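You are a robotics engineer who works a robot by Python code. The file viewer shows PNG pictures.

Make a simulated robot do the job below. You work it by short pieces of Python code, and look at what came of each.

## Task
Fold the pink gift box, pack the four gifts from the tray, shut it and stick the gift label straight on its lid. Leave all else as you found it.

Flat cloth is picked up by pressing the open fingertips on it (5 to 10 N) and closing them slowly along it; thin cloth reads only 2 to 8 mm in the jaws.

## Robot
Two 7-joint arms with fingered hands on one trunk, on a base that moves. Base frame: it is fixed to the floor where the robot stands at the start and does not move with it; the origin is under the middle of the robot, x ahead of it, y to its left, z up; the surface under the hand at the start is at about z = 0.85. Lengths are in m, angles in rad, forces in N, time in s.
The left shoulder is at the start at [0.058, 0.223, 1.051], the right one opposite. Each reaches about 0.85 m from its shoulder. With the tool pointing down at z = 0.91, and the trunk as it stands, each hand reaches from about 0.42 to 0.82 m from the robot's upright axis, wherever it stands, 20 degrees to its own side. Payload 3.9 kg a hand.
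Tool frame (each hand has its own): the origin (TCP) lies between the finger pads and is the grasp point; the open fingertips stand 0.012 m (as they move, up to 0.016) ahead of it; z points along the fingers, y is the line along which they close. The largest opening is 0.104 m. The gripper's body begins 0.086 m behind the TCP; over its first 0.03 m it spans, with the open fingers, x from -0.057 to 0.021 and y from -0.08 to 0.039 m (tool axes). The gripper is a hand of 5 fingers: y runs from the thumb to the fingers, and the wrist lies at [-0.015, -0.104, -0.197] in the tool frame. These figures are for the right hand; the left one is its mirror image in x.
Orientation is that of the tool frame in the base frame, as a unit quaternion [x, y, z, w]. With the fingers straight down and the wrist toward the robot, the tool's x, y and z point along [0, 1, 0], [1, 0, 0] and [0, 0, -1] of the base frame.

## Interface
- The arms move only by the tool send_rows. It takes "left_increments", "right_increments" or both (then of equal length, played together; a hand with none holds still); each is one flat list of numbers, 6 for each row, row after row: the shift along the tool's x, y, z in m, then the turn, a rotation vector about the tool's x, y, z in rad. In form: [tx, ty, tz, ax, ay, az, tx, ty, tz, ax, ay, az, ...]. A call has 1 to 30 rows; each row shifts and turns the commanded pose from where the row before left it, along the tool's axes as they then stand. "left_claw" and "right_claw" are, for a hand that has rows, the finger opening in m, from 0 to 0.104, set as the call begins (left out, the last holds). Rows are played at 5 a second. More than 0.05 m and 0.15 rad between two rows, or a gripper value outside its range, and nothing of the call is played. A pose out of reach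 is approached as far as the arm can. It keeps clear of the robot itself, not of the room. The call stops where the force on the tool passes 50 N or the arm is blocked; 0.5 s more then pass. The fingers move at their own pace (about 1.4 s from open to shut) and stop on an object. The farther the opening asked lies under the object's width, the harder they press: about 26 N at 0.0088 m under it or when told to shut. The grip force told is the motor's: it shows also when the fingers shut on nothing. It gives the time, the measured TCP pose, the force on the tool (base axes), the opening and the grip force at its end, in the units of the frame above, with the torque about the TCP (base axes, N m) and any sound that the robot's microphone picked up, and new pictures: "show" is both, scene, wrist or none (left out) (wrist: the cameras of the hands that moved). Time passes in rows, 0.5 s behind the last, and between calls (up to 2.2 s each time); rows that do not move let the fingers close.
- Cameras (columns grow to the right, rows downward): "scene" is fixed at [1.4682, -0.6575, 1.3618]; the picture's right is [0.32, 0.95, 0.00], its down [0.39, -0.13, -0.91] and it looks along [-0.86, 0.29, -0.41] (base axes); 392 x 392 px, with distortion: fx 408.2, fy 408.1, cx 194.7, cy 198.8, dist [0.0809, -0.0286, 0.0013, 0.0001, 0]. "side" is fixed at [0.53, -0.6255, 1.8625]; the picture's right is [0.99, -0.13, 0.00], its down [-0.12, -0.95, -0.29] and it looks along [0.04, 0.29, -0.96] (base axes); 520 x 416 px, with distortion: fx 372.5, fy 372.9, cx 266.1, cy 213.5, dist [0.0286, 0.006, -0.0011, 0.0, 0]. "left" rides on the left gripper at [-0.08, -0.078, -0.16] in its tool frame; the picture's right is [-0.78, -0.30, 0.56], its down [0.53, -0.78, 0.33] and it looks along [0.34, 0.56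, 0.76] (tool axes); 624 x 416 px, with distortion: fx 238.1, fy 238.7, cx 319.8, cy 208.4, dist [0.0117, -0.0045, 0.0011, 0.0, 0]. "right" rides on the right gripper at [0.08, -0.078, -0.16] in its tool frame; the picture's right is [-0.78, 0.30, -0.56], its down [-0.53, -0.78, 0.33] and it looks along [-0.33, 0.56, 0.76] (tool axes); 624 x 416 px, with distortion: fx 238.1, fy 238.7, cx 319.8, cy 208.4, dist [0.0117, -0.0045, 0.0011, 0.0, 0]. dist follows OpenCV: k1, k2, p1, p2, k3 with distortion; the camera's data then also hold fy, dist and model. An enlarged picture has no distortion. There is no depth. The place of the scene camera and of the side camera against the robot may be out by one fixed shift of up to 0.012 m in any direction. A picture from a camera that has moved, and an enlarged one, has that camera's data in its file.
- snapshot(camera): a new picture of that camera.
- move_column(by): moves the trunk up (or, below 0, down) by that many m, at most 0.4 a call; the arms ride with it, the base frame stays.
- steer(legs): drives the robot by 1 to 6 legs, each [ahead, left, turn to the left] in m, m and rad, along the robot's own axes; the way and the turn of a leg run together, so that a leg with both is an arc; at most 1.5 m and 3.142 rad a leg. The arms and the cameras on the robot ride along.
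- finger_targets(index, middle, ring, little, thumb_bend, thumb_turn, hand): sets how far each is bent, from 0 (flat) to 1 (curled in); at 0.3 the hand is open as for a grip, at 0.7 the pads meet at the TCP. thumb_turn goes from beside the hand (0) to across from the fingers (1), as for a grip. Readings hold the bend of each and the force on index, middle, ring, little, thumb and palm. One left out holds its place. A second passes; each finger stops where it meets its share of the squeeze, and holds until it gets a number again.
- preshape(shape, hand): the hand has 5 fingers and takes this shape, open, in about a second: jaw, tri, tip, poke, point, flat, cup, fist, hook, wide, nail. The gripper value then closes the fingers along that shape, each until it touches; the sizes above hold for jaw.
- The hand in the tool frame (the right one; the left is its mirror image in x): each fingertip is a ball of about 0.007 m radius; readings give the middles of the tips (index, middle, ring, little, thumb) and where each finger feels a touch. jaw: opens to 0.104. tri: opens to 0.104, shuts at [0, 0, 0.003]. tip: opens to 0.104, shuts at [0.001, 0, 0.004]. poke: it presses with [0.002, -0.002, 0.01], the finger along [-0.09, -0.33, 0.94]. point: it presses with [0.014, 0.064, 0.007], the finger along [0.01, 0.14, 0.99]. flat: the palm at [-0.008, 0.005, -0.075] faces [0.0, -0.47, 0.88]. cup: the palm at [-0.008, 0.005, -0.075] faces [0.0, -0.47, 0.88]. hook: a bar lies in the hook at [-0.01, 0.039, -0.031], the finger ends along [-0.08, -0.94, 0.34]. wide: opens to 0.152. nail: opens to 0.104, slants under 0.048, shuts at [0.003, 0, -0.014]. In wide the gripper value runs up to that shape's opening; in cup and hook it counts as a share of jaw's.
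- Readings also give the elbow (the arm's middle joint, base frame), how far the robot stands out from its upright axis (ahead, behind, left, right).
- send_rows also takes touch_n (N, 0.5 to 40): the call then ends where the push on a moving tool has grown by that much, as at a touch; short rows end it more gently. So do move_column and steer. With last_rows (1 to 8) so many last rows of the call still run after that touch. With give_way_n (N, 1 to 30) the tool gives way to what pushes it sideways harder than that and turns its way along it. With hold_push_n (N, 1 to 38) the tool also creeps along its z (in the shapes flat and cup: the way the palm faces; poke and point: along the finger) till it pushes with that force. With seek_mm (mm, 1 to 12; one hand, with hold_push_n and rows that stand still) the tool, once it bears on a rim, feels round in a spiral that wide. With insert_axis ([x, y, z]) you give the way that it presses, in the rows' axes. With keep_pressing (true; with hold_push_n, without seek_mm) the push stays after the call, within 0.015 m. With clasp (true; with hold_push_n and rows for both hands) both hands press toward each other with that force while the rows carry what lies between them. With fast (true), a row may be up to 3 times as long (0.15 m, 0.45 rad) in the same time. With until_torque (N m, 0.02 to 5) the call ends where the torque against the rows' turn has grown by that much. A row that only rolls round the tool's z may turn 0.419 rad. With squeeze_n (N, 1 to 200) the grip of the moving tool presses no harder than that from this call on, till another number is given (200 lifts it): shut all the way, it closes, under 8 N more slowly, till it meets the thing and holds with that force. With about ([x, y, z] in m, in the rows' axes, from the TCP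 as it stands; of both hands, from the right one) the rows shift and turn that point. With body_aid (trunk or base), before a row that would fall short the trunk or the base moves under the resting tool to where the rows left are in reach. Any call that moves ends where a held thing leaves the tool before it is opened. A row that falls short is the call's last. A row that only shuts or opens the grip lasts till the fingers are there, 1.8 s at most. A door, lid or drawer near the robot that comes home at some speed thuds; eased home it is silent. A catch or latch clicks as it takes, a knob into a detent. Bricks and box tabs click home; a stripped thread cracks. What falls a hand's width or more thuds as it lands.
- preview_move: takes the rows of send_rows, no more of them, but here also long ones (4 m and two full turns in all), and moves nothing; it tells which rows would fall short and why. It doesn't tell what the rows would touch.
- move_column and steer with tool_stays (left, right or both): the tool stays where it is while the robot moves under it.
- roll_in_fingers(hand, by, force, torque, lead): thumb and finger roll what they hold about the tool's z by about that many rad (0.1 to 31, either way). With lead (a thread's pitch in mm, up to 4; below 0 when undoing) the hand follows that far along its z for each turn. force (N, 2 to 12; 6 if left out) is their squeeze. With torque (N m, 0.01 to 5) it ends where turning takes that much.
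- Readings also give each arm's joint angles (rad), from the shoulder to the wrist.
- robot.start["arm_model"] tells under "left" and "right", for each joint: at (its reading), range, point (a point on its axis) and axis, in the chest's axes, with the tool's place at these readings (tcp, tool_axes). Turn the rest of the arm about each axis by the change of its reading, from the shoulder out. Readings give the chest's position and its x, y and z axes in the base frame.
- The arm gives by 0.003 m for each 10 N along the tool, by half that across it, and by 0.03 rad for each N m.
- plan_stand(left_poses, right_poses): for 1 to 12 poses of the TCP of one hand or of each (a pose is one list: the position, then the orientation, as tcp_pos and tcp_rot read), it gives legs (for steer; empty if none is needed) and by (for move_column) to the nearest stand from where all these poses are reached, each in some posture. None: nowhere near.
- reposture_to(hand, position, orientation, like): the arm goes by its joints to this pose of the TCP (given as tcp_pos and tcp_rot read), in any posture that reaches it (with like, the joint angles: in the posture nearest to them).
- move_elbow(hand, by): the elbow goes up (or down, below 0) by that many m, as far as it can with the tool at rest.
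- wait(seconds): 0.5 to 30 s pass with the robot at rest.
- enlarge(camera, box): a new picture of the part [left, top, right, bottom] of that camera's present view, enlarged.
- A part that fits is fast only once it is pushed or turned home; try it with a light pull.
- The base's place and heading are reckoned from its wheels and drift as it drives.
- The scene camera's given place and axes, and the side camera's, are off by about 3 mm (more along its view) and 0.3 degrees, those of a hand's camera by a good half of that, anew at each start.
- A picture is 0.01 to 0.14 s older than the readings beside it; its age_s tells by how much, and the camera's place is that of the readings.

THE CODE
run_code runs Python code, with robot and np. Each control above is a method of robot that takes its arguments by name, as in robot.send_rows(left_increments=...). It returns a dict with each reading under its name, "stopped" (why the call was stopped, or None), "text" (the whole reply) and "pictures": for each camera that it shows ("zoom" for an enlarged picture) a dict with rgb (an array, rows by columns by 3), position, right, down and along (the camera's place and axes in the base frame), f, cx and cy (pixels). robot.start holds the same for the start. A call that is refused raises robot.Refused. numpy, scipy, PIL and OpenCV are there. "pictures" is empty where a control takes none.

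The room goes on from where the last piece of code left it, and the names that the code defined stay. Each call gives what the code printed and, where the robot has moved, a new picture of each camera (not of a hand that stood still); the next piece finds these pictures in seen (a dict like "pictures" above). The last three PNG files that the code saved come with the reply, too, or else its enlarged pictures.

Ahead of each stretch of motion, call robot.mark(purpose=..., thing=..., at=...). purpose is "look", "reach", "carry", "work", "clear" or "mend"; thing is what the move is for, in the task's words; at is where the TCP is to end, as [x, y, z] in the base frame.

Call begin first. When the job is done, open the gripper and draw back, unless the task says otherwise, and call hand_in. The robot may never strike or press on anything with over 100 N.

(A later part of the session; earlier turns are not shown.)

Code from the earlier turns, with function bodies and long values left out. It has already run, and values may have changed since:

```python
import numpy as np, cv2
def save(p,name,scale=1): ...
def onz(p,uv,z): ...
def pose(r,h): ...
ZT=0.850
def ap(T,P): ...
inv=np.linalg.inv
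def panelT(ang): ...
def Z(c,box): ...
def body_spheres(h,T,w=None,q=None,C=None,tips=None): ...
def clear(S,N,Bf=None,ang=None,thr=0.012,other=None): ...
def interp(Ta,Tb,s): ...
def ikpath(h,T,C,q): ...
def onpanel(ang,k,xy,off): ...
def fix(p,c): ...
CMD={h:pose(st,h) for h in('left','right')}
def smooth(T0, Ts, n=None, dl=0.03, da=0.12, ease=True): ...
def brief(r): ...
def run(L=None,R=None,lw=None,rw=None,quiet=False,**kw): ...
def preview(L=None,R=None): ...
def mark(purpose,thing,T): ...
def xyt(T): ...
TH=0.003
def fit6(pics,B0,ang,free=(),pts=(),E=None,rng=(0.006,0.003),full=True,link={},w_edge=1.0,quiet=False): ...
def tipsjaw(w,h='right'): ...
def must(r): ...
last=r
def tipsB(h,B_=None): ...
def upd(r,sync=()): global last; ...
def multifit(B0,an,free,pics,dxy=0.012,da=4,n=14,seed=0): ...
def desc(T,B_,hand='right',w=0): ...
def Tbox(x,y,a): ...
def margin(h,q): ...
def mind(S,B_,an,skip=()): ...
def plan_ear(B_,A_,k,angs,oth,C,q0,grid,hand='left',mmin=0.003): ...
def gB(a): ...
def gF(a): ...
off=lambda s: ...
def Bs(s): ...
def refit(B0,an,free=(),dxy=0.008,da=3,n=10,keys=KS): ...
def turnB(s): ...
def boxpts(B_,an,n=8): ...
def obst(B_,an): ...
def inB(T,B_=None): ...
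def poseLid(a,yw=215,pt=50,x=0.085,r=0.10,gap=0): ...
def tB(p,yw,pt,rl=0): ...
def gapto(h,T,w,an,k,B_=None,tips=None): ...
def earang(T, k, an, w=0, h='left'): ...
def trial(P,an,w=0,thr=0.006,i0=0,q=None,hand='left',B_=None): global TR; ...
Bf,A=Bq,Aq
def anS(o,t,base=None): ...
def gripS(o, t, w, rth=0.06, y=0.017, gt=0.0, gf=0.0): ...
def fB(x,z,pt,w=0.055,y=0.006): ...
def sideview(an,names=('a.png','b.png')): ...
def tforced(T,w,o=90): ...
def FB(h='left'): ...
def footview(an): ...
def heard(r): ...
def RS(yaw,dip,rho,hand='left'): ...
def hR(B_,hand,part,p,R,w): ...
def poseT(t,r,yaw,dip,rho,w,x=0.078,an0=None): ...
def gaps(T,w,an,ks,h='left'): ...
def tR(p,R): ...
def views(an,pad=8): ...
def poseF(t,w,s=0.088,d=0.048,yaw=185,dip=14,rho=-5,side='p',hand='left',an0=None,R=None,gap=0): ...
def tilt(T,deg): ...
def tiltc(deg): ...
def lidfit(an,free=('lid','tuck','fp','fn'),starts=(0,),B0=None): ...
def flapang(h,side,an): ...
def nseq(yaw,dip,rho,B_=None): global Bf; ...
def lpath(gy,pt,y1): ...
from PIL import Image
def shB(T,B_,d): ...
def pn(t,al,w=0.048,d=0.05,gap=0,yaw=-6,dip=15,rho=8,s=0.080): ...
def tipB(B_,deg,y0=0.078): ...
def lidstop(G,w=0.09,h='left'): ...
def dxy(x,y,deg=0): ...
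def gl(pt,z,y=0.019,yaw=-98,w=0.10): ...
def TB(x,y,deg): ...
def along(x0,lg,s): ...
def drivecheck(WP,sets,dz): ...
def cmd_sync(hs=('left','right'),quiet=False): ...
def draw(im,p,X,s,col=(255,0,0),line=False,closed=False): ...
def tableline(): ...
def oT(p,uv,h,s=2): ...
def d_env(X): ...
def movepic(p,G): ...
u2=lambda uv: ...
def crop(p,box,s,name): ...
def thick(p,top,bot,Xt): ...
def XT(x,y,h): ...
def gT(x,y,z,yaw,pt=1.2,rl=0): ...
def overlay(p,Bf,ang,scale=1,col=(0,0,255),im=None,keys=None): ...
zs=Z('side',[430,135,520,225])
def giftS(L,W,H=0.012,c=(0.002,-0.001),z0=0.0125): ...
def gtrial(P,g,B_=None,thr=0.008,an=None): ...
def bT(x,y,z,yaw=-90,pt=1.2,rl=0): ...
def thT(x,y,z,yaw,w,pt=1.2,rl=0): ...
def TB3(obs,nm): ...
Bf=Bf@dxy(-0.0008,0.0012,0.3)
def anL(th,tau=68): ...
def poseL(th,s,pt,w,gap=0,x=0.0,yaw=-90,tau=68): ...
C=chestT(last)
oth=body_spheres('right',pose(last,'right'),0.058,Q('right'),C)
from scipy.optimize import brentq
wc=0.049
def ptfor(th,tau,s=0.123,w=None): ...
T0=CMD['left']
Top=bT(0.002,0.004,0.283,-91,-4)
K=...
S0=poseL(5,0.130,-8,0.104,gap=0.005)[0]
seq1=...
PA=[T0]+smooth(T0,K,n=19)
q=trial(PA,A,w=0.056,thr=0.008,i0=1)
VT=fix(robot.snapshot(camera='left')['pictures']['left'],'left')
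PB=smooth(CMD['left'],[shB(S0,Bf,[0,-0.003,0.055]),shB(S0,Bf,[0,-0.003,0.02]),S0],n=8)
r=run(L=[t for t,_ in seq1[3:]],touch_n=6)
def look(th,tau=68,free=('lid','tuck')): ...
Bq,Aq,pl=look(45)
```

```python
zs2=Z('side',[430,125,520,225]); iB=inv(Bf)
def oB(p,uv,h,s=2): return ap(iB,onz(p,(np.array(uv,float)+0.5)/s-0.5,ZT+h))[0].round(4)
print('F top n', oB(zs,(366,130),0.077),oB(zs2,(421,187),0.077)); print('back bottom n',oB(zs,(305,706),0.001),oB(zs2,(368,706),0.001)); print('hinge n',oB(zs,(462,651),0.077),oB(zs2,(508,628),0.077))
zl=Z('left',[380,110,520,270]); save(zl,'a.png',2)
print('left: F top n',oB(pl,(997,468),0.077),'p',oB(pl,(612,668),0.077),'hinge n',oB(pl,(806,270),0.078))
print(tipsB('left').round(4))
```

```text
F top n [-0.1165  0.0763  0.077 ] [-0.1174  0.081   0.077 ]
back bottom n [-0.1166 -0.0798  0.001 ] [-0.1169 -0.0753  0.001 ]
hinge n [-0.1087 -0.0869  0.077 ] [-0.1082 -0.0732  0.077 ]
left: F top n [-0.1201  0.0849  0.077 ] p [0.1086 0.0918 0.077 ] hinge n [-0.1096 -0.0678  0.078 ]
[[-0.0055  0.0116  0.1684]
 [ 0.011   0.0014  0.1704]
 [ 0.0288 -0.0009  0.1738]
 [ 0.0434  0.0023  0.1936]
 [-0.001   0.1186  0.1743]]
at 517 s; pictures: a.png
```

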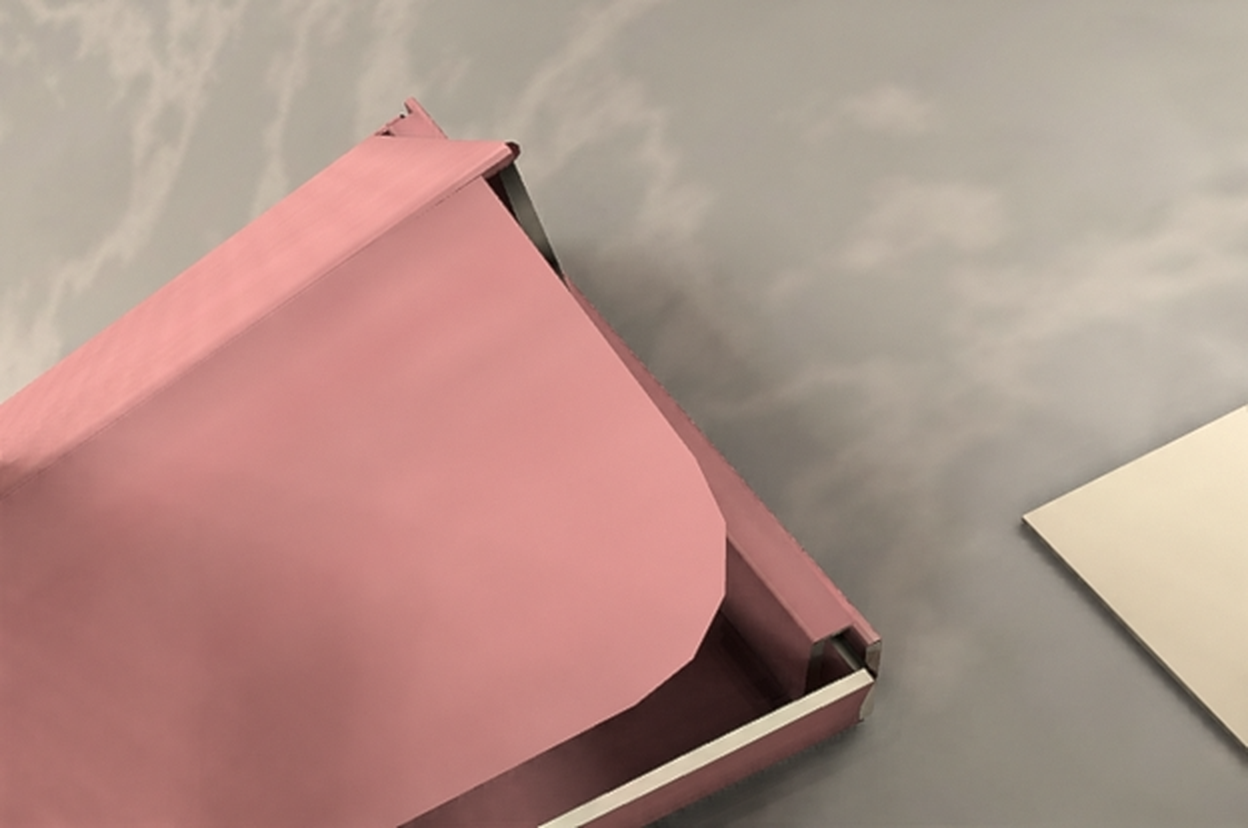

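```python
pts=[(zl,'lid',(-0.1086,-0.303,-TH/2),u2((517,150))),(zl,'lid',(-0.1086,-0.152,-TH),u2((378,135))),(zl,'tuck',(-0.097,-0.3636,-TH),u2((725,598))),(zl,'tuck',(-0.0838,-0.3697,-TH),u2((636,705))),(zl,'tuck',(-0.103,-0.3505,-TH),u2((700,460))),
     (zl,'F',(-0.116,0.152,0),u2((862,670))),(zl,'floor',(-0.1187,0.0785,-TH),u2((865,722))),(pl,'F',(0.116,0.152,0),u2((612,665))),(pl,'tuck',(0.097,-0.3636,-TH),u2((508,668)))]
Bq,Aq=fit6([],Bf@dxy(0,0.0046),dict(A,B=93,lid=40),free=('lid','tuck','F','B'),pts=pts,full=False)
print((inv(Bf)@Bq)[:2,3].round(4),np.rad2deg(xyt(inv(Bf)@Bq)[2]),'theta',Aq['lid']+Aq['B']-90)
Image.fromarray(overlay(zl,Bq,Aq,2)).save('a.png')
H=ap(inv(Bf)@Bq,onpanel(Aq,'lid',(0,-0.152),-TH/2)); W_=ap(inv(Bf)@Bq,onpanel(Aq,'F',(0,0.152),0)); print(H.round(4),W_.round(4),np.linalg.norm(H-W_))
print(ap(inv(Bq@panelT(Aq)['lid']),ap(pose(last,'left'),last['left_fingertips'])).round(4))
```

```text
fit [ 1.2357 -0.3389  0.85  ] zyx [-8.4  0.  -0. ] {'lid': 38.4, 'tuck': 71.2, 'F': 84.9, 'B': 93.3} n [] med 0.19 pts [0. 1. 0. 0. 0. 0. 2. 2. 1. 2. 1. 0. 1. 1. 8. 0. 0. 1.]
[0.0014 0.0046] 0.0538394830546597 theta 41.72092612810772
[ 0.0014 -0.0684  0.0761] [0.0013 0.087  0.0761] 0.15536714666309787
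[[-0.0068 -0.2741 -0.0033]
 [ 0.0097 -0.2688 -0.0122]
 [ 0.0275 -0.2698 -0.0161]
 [ 0.042  -0.2867 -0.0269]
 [-0.0022 -0.3497  0.0727]]
at 517 s; pictures: a.png
```

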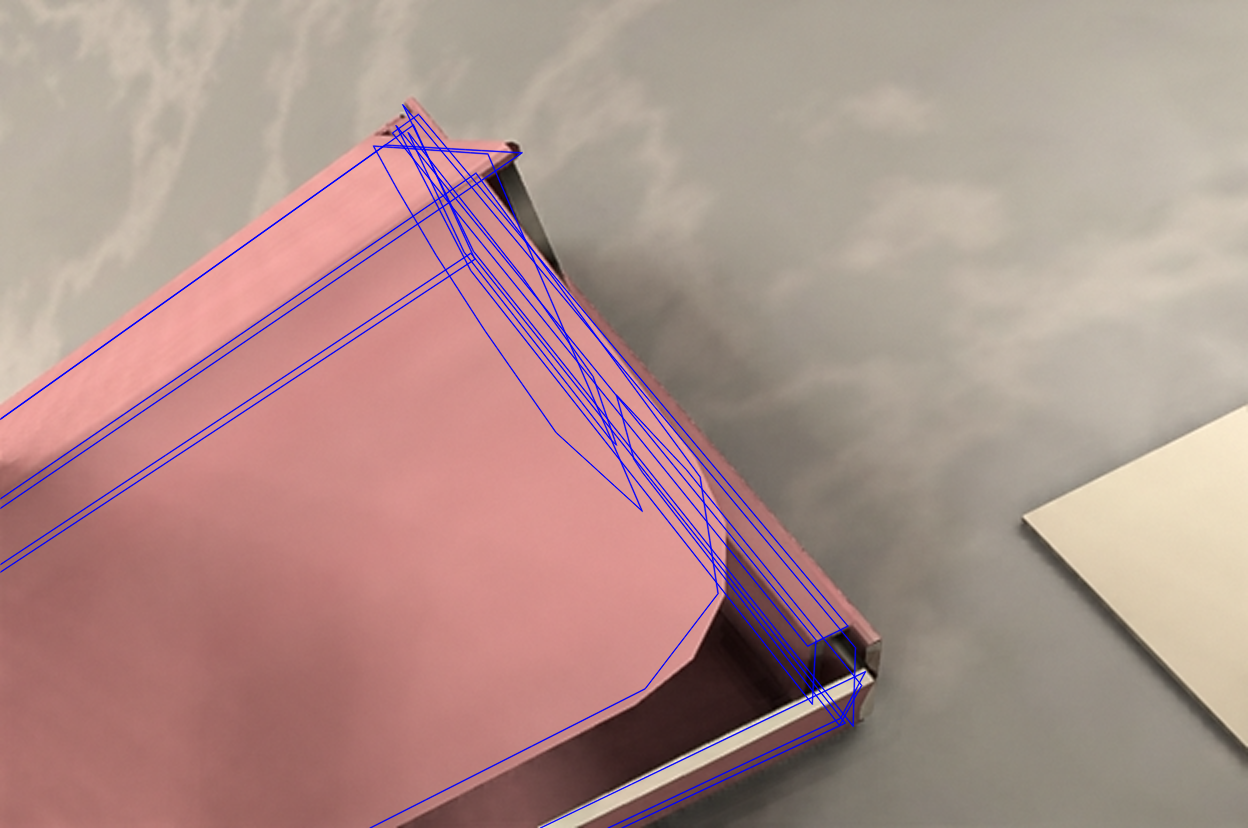

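```python
r=robot.wait(seconds=0.5); upd(r); brief(r); print(r['left_fingertips'],r.get('left_touch'))
print(ap(inv(Bq@panelT(Aq)['lid']),ap(pose(last,'left'),last['left_fingertips'])).round(4))
zl2=Z('left',[260,160,380,250]); im=overlay(zl2,Bq,Aq,2,keys=('lid','tuck')); draw(im,zl2,ap(pose(last,'left'),last['left_fingertips']),2); Image.fromarray(im).save('a.png')
zs3=Z('side',[430,125,520,225]); im=overlay(zs3,Bq,Aq,2); draw(im,zs3,ap(pose(last,'left'),last['left_fingertips']),2); Image.fromarray(im).save('b.png')
```

```text
t 519.6 stopped=None
 l p[ 1.2429 -0.2847  1.0247] err 0.5mm/0.2deg F[-0.4, -1.2, 2.0] w0.0962 g0.0 ff[1.4, 0.0, 0.0, 0.0, 0.0, 0.1] q[ 1.9  0.  -1.6  1.4  1.2 -1.5  1.4]
 r p[ 1.0097 -0.1166  1.1719] err 1.1mm/0.2deg F[-0.6, 0.3, -0.1] w0.0574 g0.1 ff[0.0, 0.0, 0.0, 0.1, 0.0, 0.1] q[ 0.1  0.4  0.5  2.4  0.5 -0.3  0.8]
[[-0.0058, 0.052, 0.0043], [0.0107, 0.0583, 0.0039], [0.0285, 0.0605, 0.0005], [0.0431, 0.057, -0.0192], [-0.0011, -0.059, 0.0019]] [[-0.0056, 0.0478, 0.0077], None, None, None, None]
[[-0.0066 -0.2721 -0.0071]
 [ 0.0099 -0.2682 -0.0121]
 [ 0.0277 -0.2693 -0.016 ]
 [ 0.0423 -0.2862 -0.0268]
 [-0.002  -0.3491  0.0729]]
at 520 s; pictures: scene, side, a.png, b.png
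```

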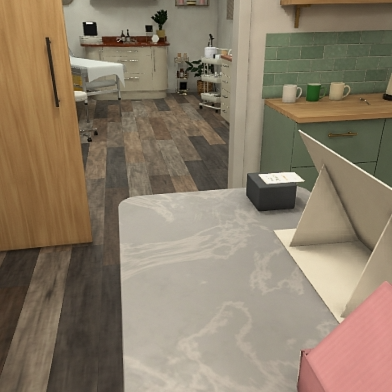

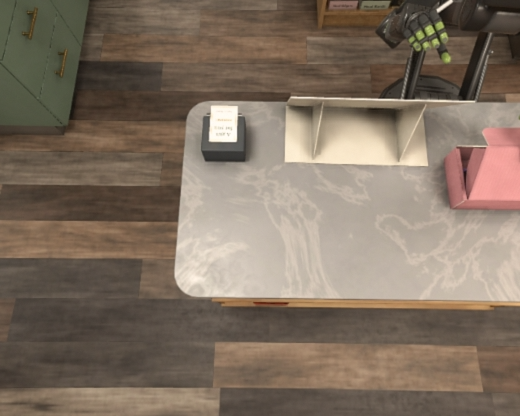

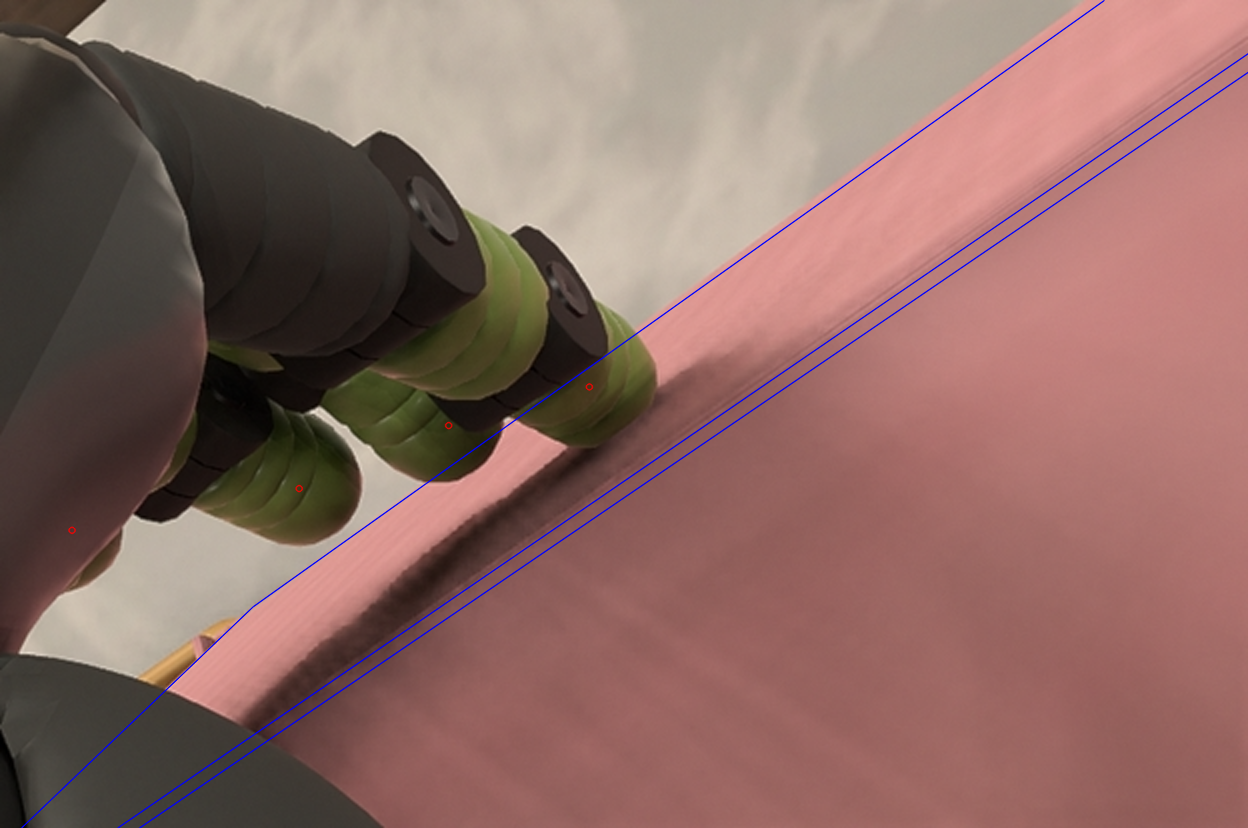

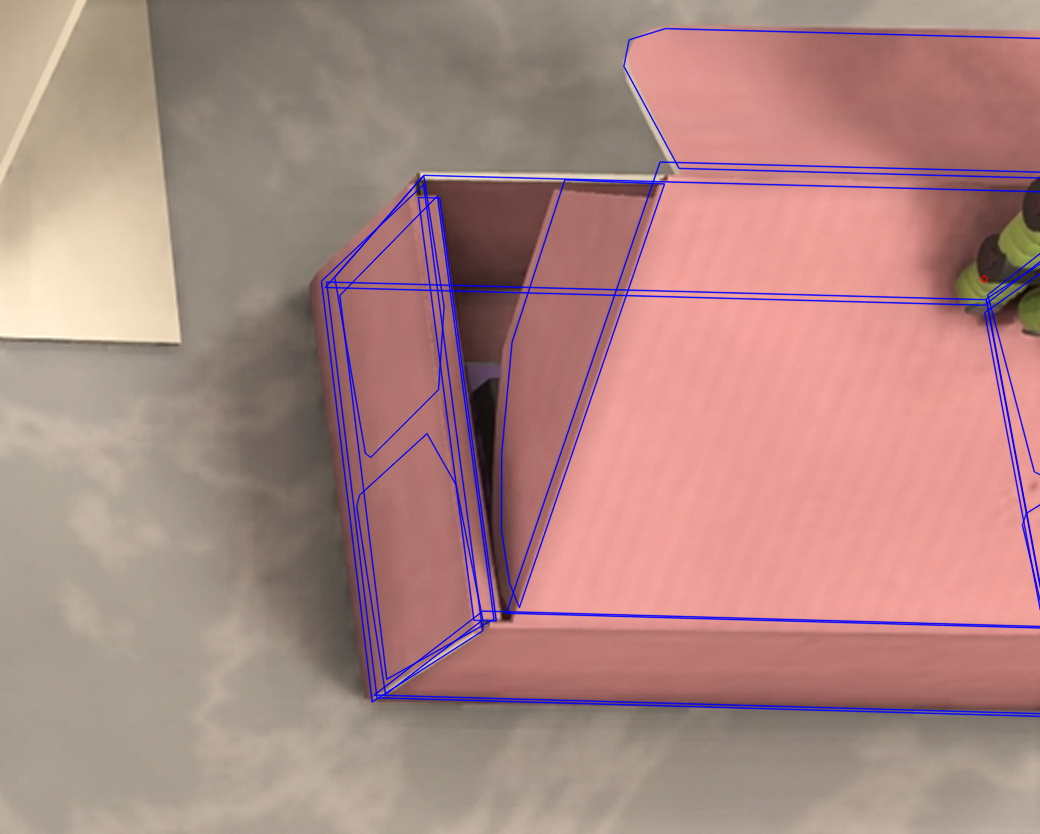

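```python
Bf=Bq@dxy(0,0.002); A.update(B=93,F=85,tuck=70)
cmd_sync(('left',))
print([(th,tau,ptfor(th,tau,0.120)) for th,tau in ((55,70),(57,103),(68,103))])
ptE=ptfor(57,103,0.120)[0]
sq=[poseL(th,s,pt,w,tau=70) for th,s,pt,w in ((45,0.118,-1,0.090),(48,0.118,0,0.075),(51,0.119,0.5,0.061),(54,0.119,1.5,wc))]
sq+=[poseL(55+2*u,0.120,3+(ptE-3)*u,wc,tau=70+33*u) for u in (0.12,0.32,0.55,0.76,0.92,1.0)]
ws=[0.090,0.075,0.061]+[wc]*7
for (T,an),w in zip(sq,ws): print(inB(T),gaps(T,w,an,('lid','tuck','F')))
P=[t for t,_ in sq]; print(inB(CMD['left'])); q=trial(P,dict(A,lid=-30),w=wc,thr=0.01); rp=preview(L=P)
```

```text
left cmd-meas [-0.8  0.7 -0. ] 0.21 deg
[(55, 70, (2.4234170651679894, 0.0345, [-0.0, 0.0841, 0.1507], [0.1058, 0.1257])), (57, 103, (30.793800180857744, 0.0473, [0.0, 0.0784, 0.1171], [0.0775, 0.0962])), (68, 103, (41.79380018085777, 0.0473, [-0.0, 0.0834, 0.0874], [0.0786, 0.0671]))]
([-0.0, 0.0565, 0.1705], 'yaw -90', 'pitch -1') {'lid': 'middleTip 0', 'tuck': 'thumbTip 12', 'F': 'thumbTip 89'}
([-0.0, 0.0536, 0.1654], 'yaw -90', 'pitch -0') {'lid': 'middleTip 0', 'tuck': 'thumbTip 6', 'F': 'thumbTip 81'}
([0.0, 0.0518, 0.1613], 'yaw -90', 'pitch 0') {'lid': 'middleTip 0', 'tuck': 'thumbTip 4', 'F': 'thumbTip 75'}
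([-0.0, 0.05, 0.1561], 'yaw -90', 'pitch 2') {'lid': 'middleTip -0', 'tuck': 'thumbTip -1', 'F': 'thumbTip 69'}
([0.0, 0.0526, 0.152], 'yaw -90', 'pitch 6') {'lid': 'middleTip -0', 'tuck': 'thumbTip -0', 'F': 'thumbTip 63'}
([-0.0, 0.053, 0.1482], 'yaw -90', 'pitch 12') {'lid': 'middleTip -0', 'tuck': 'thumbTip -1', 'F': 'thumbTip 56'}
([-0.0, 0.0531, 0.1439], 'yaw -90', 'pitch 18') {'lid': 'middleTip 0', 'tuck': 'thumbTip -1', 'F': 'thumbTip 48'}
([-0.0, 0.0529, 0.14], 'yaw -90', 'pitch 24') {'lid': 'middleTip 0', 'tuck': 'thumbTip -1', 'F': 'thumbTip 41'}
([-0.0, 0.0525, 0.1371], 'yaw -90', 'pitch 29') {'lid': 'middleTip -0', 'tuck': 'thumbTip 0', 'F': 'thumbTip 36'}
([-0.0, 0.0522, 0.1357], 'yaw -90', 'pitch 31') {'lid': 'middleTip -0', 'tuck': 'thumbTip 0', 'F': 'thumbTip 34'}
([-0.0018, 0.0533, 0.1747], 'yaw -90', 'pitch -1')
q4max 1.71 []
every row is in reach
at 523 s; pictures: scene, side
```

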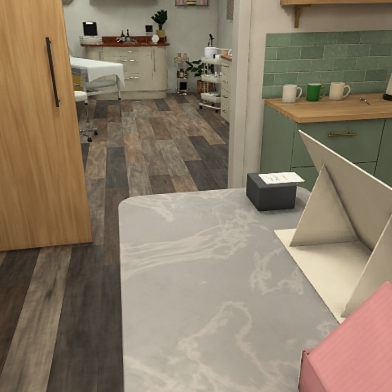

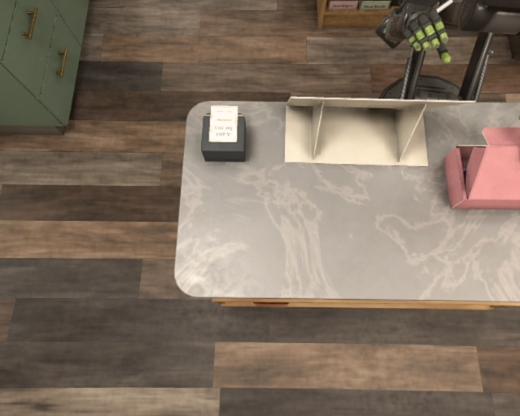

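```python
sq=[poseL(th,s,pt,w,tau=70) for th,s,pt,w in ((46,0.118,-5,0.092),(49,0.118,-5,0.077),(52,0.119,-3,0.062),(54,0.119,0,wc))]
sq+=[poseL(55+2*u,0.120,3+(ptE+1.5-3)*u,wc,tau=70+33*u) for u in (0.10,0.30,0.53,0.75,0.92,1.0)]
P=[t for t,_ in sq]
r=run(L=P,lw=wc); print(r['left_fingertips'],r.get('left_touch'))
pl=fix(robot.snapshot(camera='left')['pictures']['left'],'left'); an=anL(57,103)
Image.fromarray(overlay(pl,Bf,an,2,keys=('lid','tuck','F','On'))).save('a.png')
zs3=Z('side',[430,125,520,225]); im=overlay(zs3,Bf,an,2,keys=('lid','tuck','F','On')); Image.fromarray(im).save('b.png')
```

```text
t 527.4 stopped=None
 l p[ 1.2432 -0.285   0.9865] err 1.8mm/0.2deg F[0.6, 1.0, 3.0] w0.0567 g5.4 ff[0.3, 1.5, 0.0, 0.1, 2.1, 0.0] q[ 1.9  0.  -1.9  1.7  0.6 -1.6  2. ]
 r p[ 1.0099 -0.1161  1.172 ] err 1.4mm/0.2deg F[-0.3, -0.2, -0.7] w0.0574 g0.1 ff[0.1, 0.0, 0.0, 0.0, 0.0, 0.1] q[ 0.1  0.4  0.5  2.4  0.5 -0.3  0.8]
   >> left joints allow a turn about the tool's z of: [1.571, -1.571]
[[-0.0051, 0.0399, 0.0056], [0.0109, 0.0387, 0.0042], [0.0276, 0.0439, -0.0001], [0.0428, 0.0383, -0.0126], [-0.0001, -0.0273, 0.0026]] [[-0.0059, 0.0338, 0.0063], [0.0114, 0.0331, 0.0062], None, None, [0.0003, -0.0225, 0.0078]]
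at 527 s; pictures: scene, left, side, a.png, b.png
```

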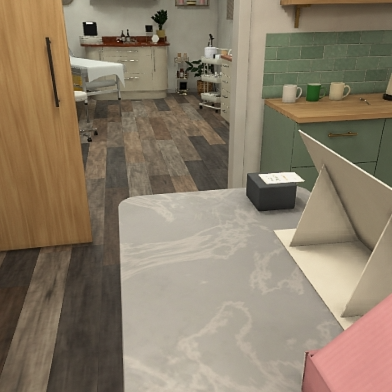

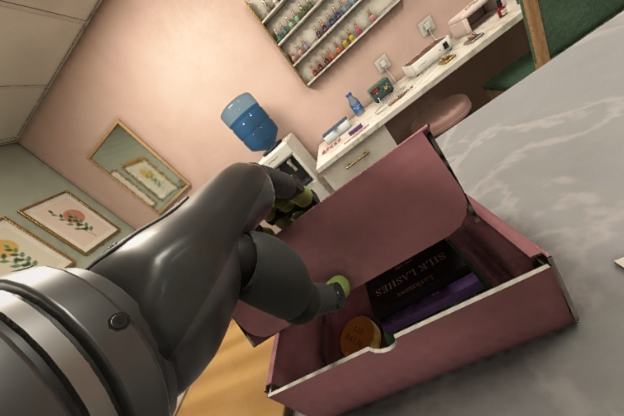

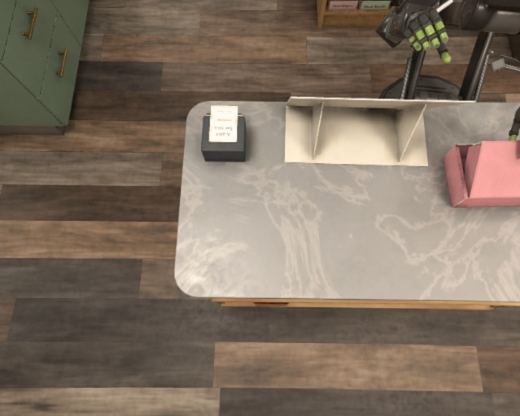

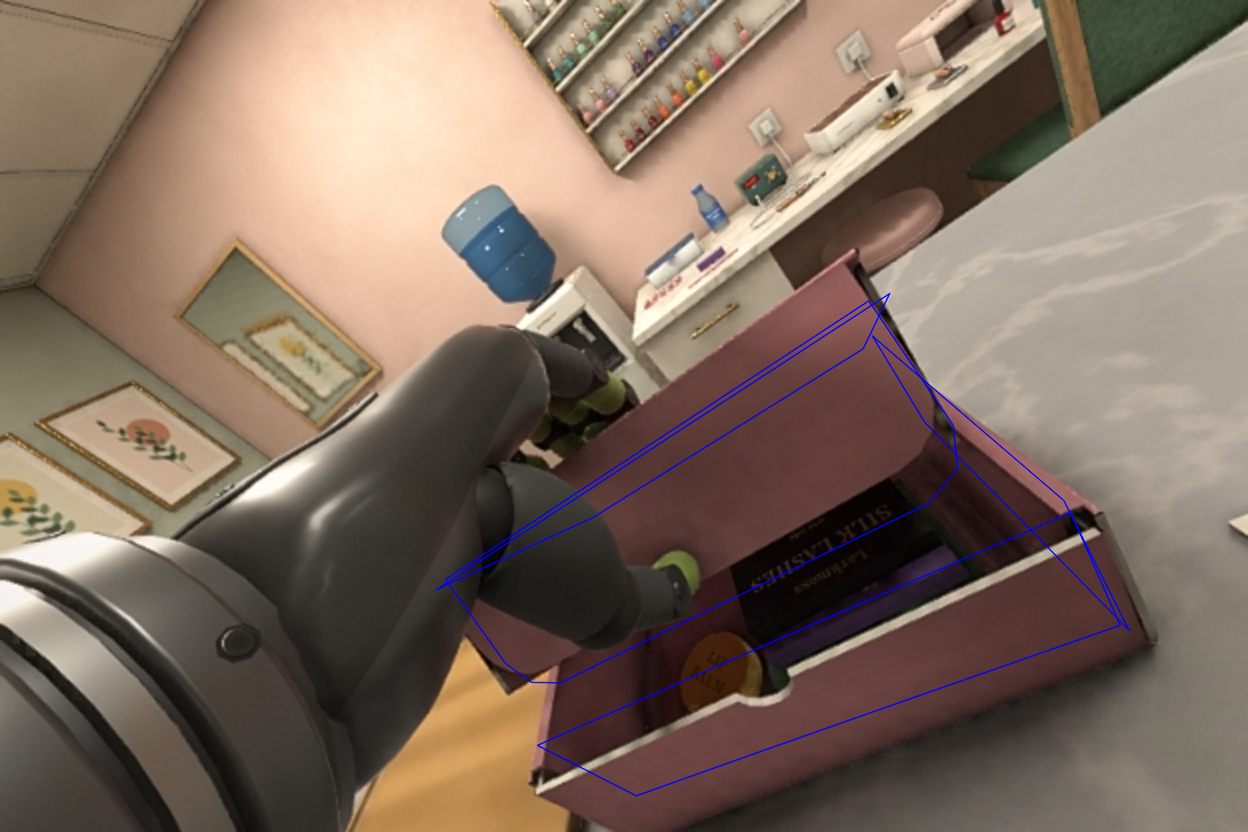

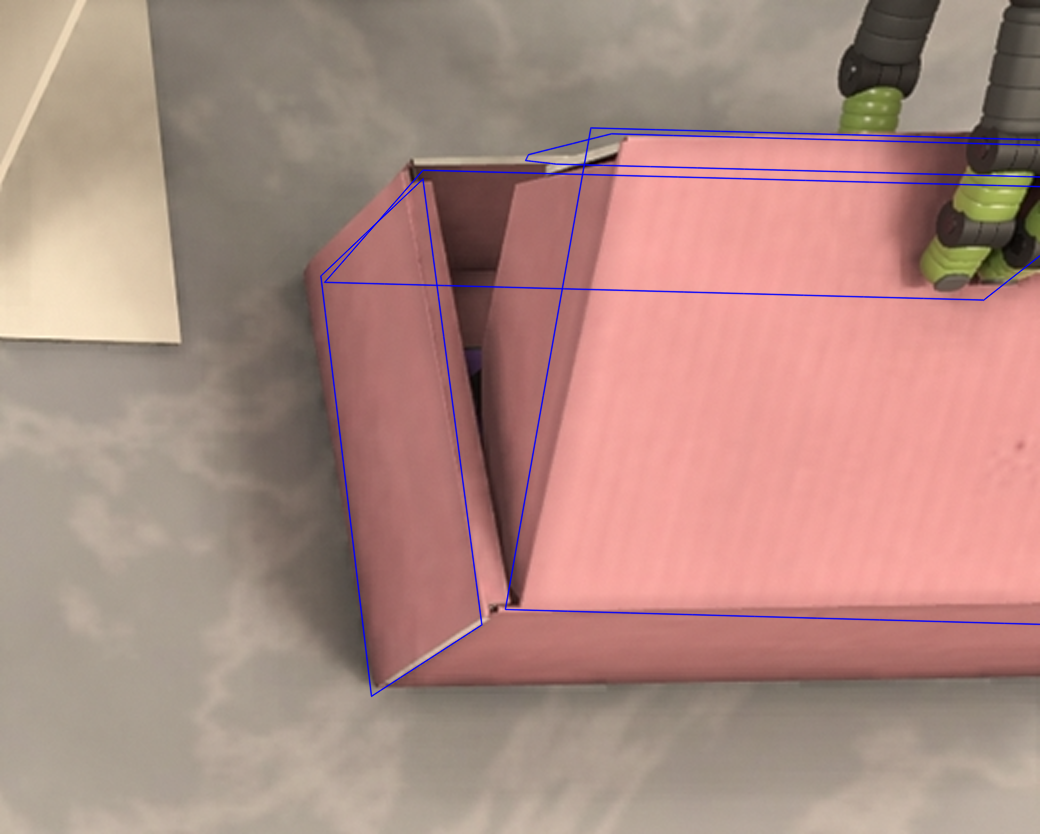

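```python
r=robot.wait(seconds=0.5); upd(r); brief(r); print(r['left_fingertips'],r.get('left_touch'))
zl=Z('left',[400,110,600,340]); zl2=Z('left',[220,260,420,410]); save(zl,'a.png',2); save(zl2,'b.png',2)
zs3=Z('side',[430,125,520,225]); save(zs3,'c.png',2)
```

```text
t 527.9 stopped=None
 l p[ 1.2432 -0.2851  0.9862] err 1.5mm/0.3deg F[0.1, 0.6, 2.3] w0.0551 g5.3 ff[0.6, 2.1, 0.1, 0.1, 2.2, 0.1] q[ 1.9  0.  -1.9  1.7  0.6 -1.6  2. ]
 r p[ 1.0098 -0.1161  1.1721] err 1.4mm/0.2deg F[0.3, 0.1, -0.5] w0.0574 g0.0 ff[0.0, 0.1, 0.1, 0.0, 0.0, 0.0] q[ 0.1  0.4  0.5  2.4  0.5 -0.3  0.8]
[[-0.0051, 0.0399, 0.0056], [0.0102, 0.0385, 0.0044], [0.0276, 0.0439, -0.0001], [0.0421, 0.0373, -0.0121], [0.0, -0.0259, 0.0032]] [[-0.0062, 0.034, 0.0072], [0.0112, 0.0334, 0.0058], None, None, [0.0003, -0.0219, 0.0086]]
at 528 s; pictures: scene, side, a.png, b.png, c.png
```

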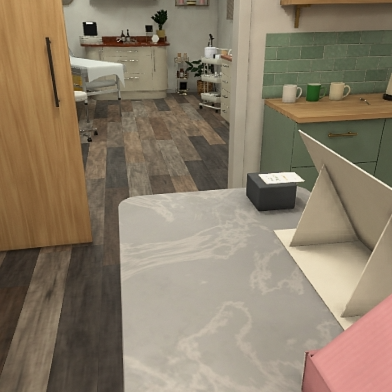

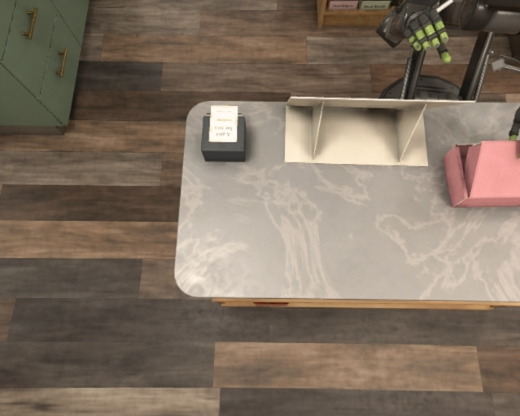

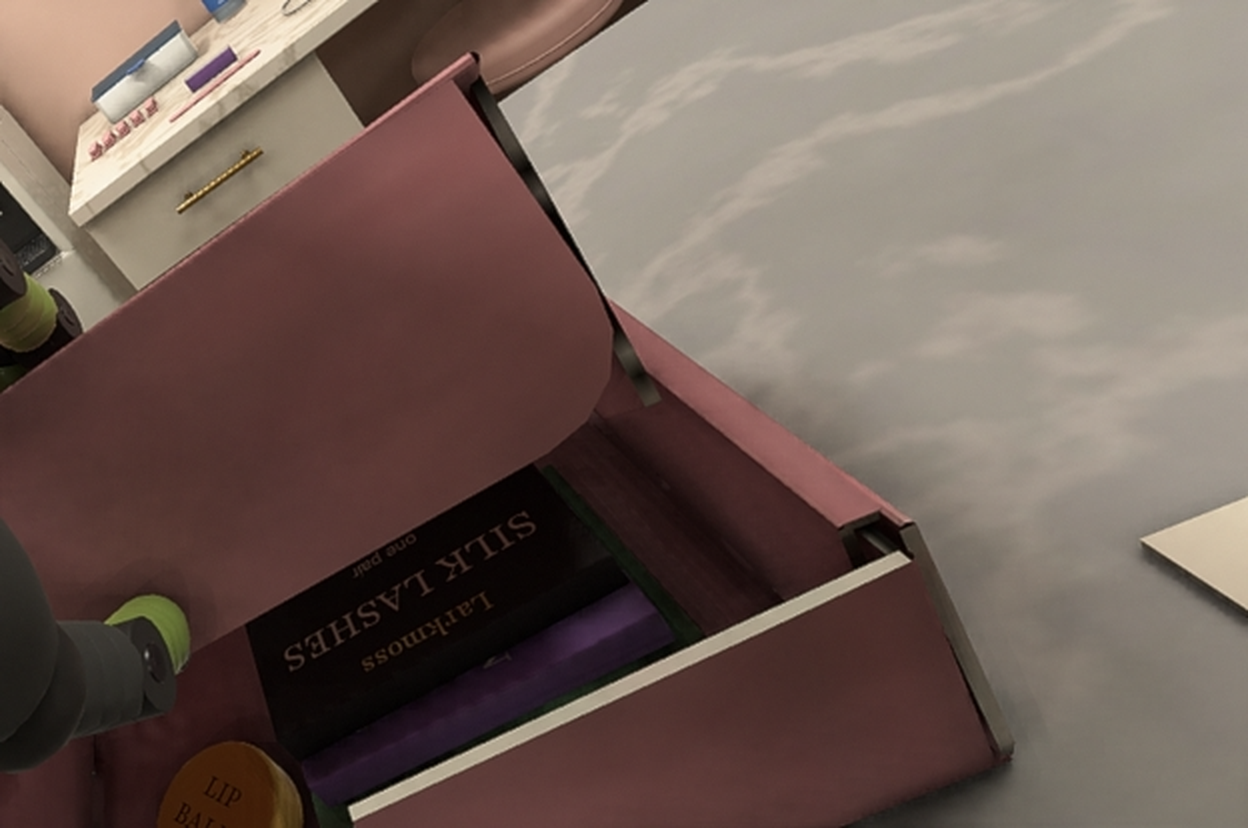

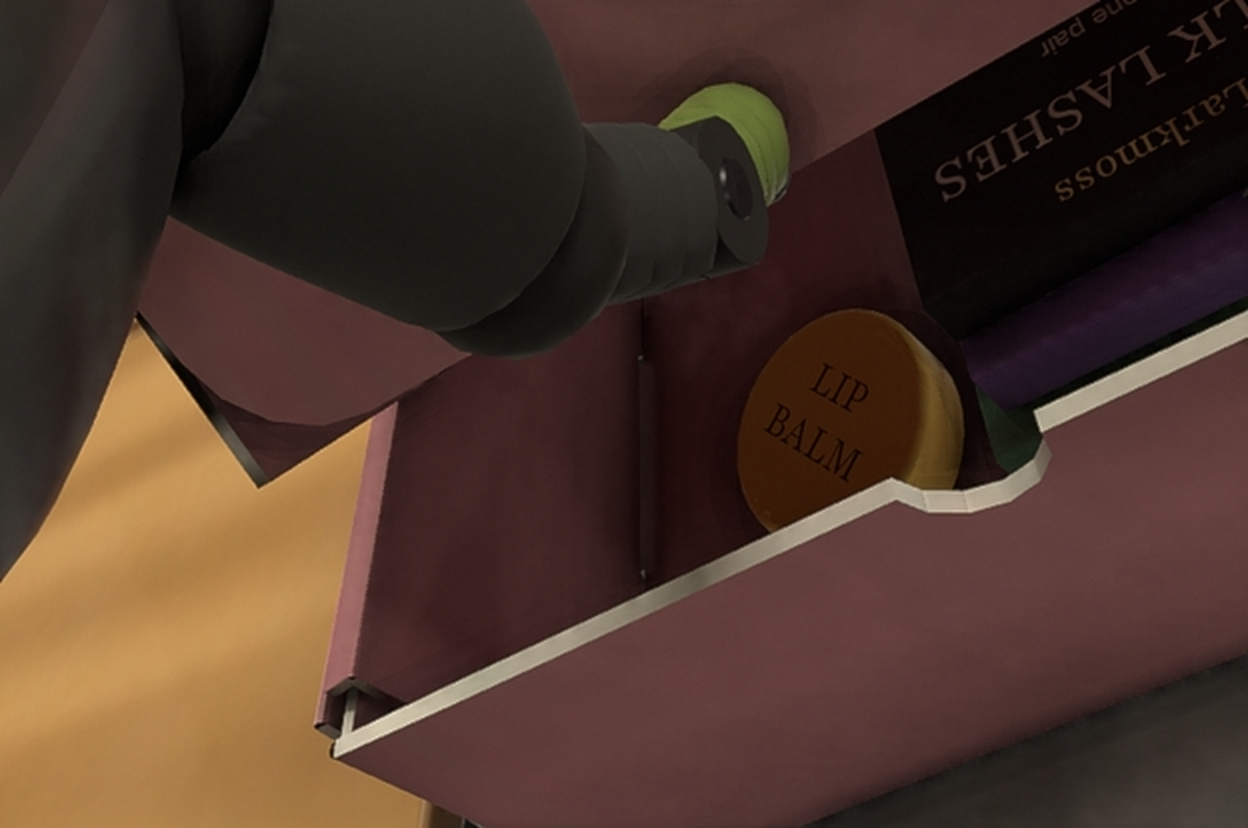

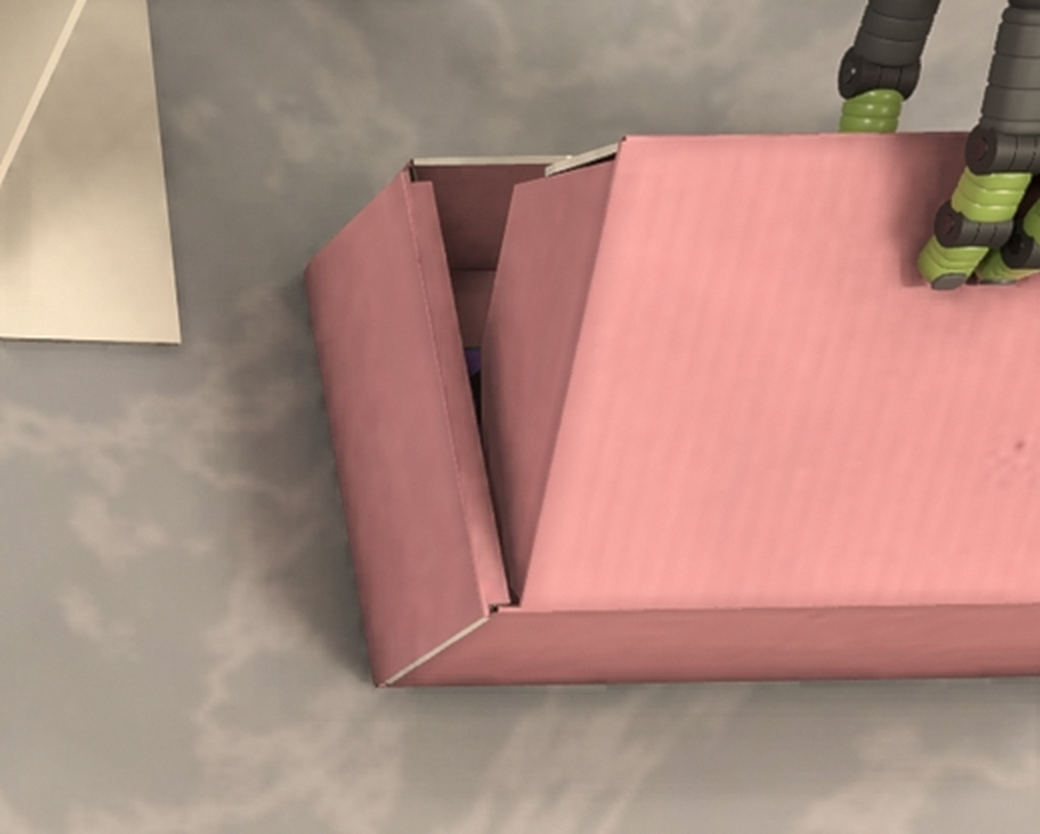

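```python
tc=[(0.103,-0.3505),(0.097,-0.3636),(0.0838,-0.3697)]
pts=[(zl,'lid',(-0.1086,-0.303,-TH/2),u2((473,60))),(zl,'tuck',(-0.097,-0.3636,-TH),u2((608,377))),(zl,'tuck',(-0.0838,-0.3697,-TH),u2((548,454))),
     (zl,'F',(-0.116,0.152,0),u2((900,549))),(zl,'floor',(-0.1187,0.0785,-TH),u2((1012,758))),(zl2,'F',(0.116,0.152,0),u2((333,743))),(zl2,'F',(0.011,0.152,0),u2((891,478))),(zl2,'F',(-0.011,0.152,0),u2((1035,408))),
     (zl2,'tuck',(0.097,-0.3636,-TH),u2((270,420))),(zl2,'fp',(0.1717,-0.2737,0),u2((268,481))),(zl,'fn',(-0.1717,-0.2737,0),u2((645,406)))]
Bq,Aq=fit6([],Bf@dxy(0,0.006,2),dict(A,lid=48,tuck=100),free=('lid','tuck','F','B','fp','fn'),pts=pts,full=False)
print((inv(Bf)@Bq)[:2,3].round(4),np.rad2deg(xyt(inv(Bf)@Bq)[2]),'theta',Aq['lid']+Aq['B']-90)
Image.fromarray(overlay(zl,Bq,Aq,2,keys=('lid','tuck','F','fn'))).save('a.png'); Image.fromarray(overlay(zl2,Bq,Aq,2,keys=('lid','tuck','F','fp'))).save('b.png'); Image.fromarray(overlay(zs3,Bq,Aq,2,keys=('lid','tuck','F','fn','B'))).save('c.png')
H=onpanel(Aq,'lid',(0,-0.152),-TH/2); W_=onpanel(Aq,'F',(0,0.152),0); Tp=onpanel(Aq,'tuck',(0,-0.3697),-TH); print(H.round(4),W_.round(4),Tp.round(4),np.linalg.norm(H-W_),np.linalg.norm(H-Tp))
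X=ap(pose(last,'left'),last['left_fingertips']); print(ap(inv(Bq@panelT(Aq)['lid']),X).round(4)[:2],ap(inv(Bq@panelT(Aq)['tuck']),X).round(4)[4],ap(inv(Bq),X)[4].round(4))
```

```text
fit [ 1.2396 -0.3249  0.85  ] zyx [-5.5  0.  -0. ] {'lid': 52.0, 'tuck': 113.6, 'F': 84.3, 'B': 89.4, 'fp': 87.9, 'fn': 95.8} n [] med 0.19 pts [1. 0. 0. 0. 2. 3. 0. 2. 1. 1. 4. 0. 2. 0. 2. 0. 0. 0. 0. 0. 0. 0.]
[0.0018 0.0124] 2.8928893921133043 theta 51.44344166342313
[ 0.     -0.0781  0.0762] [0.     0.0832 0.076 ] [0.     0.0587 0.1063] 0.1612522403212611 0.1400105826193253
[[-0.0073 -0.2634 -0.0104]
 [ 0.008  -0.2644 -0.01  ]] [ 0.0008 -0.3571 -0.008 ] [0.0008 0.0602 0.1197]
at 528 s; pictures: a.png, b.png, c.png
```

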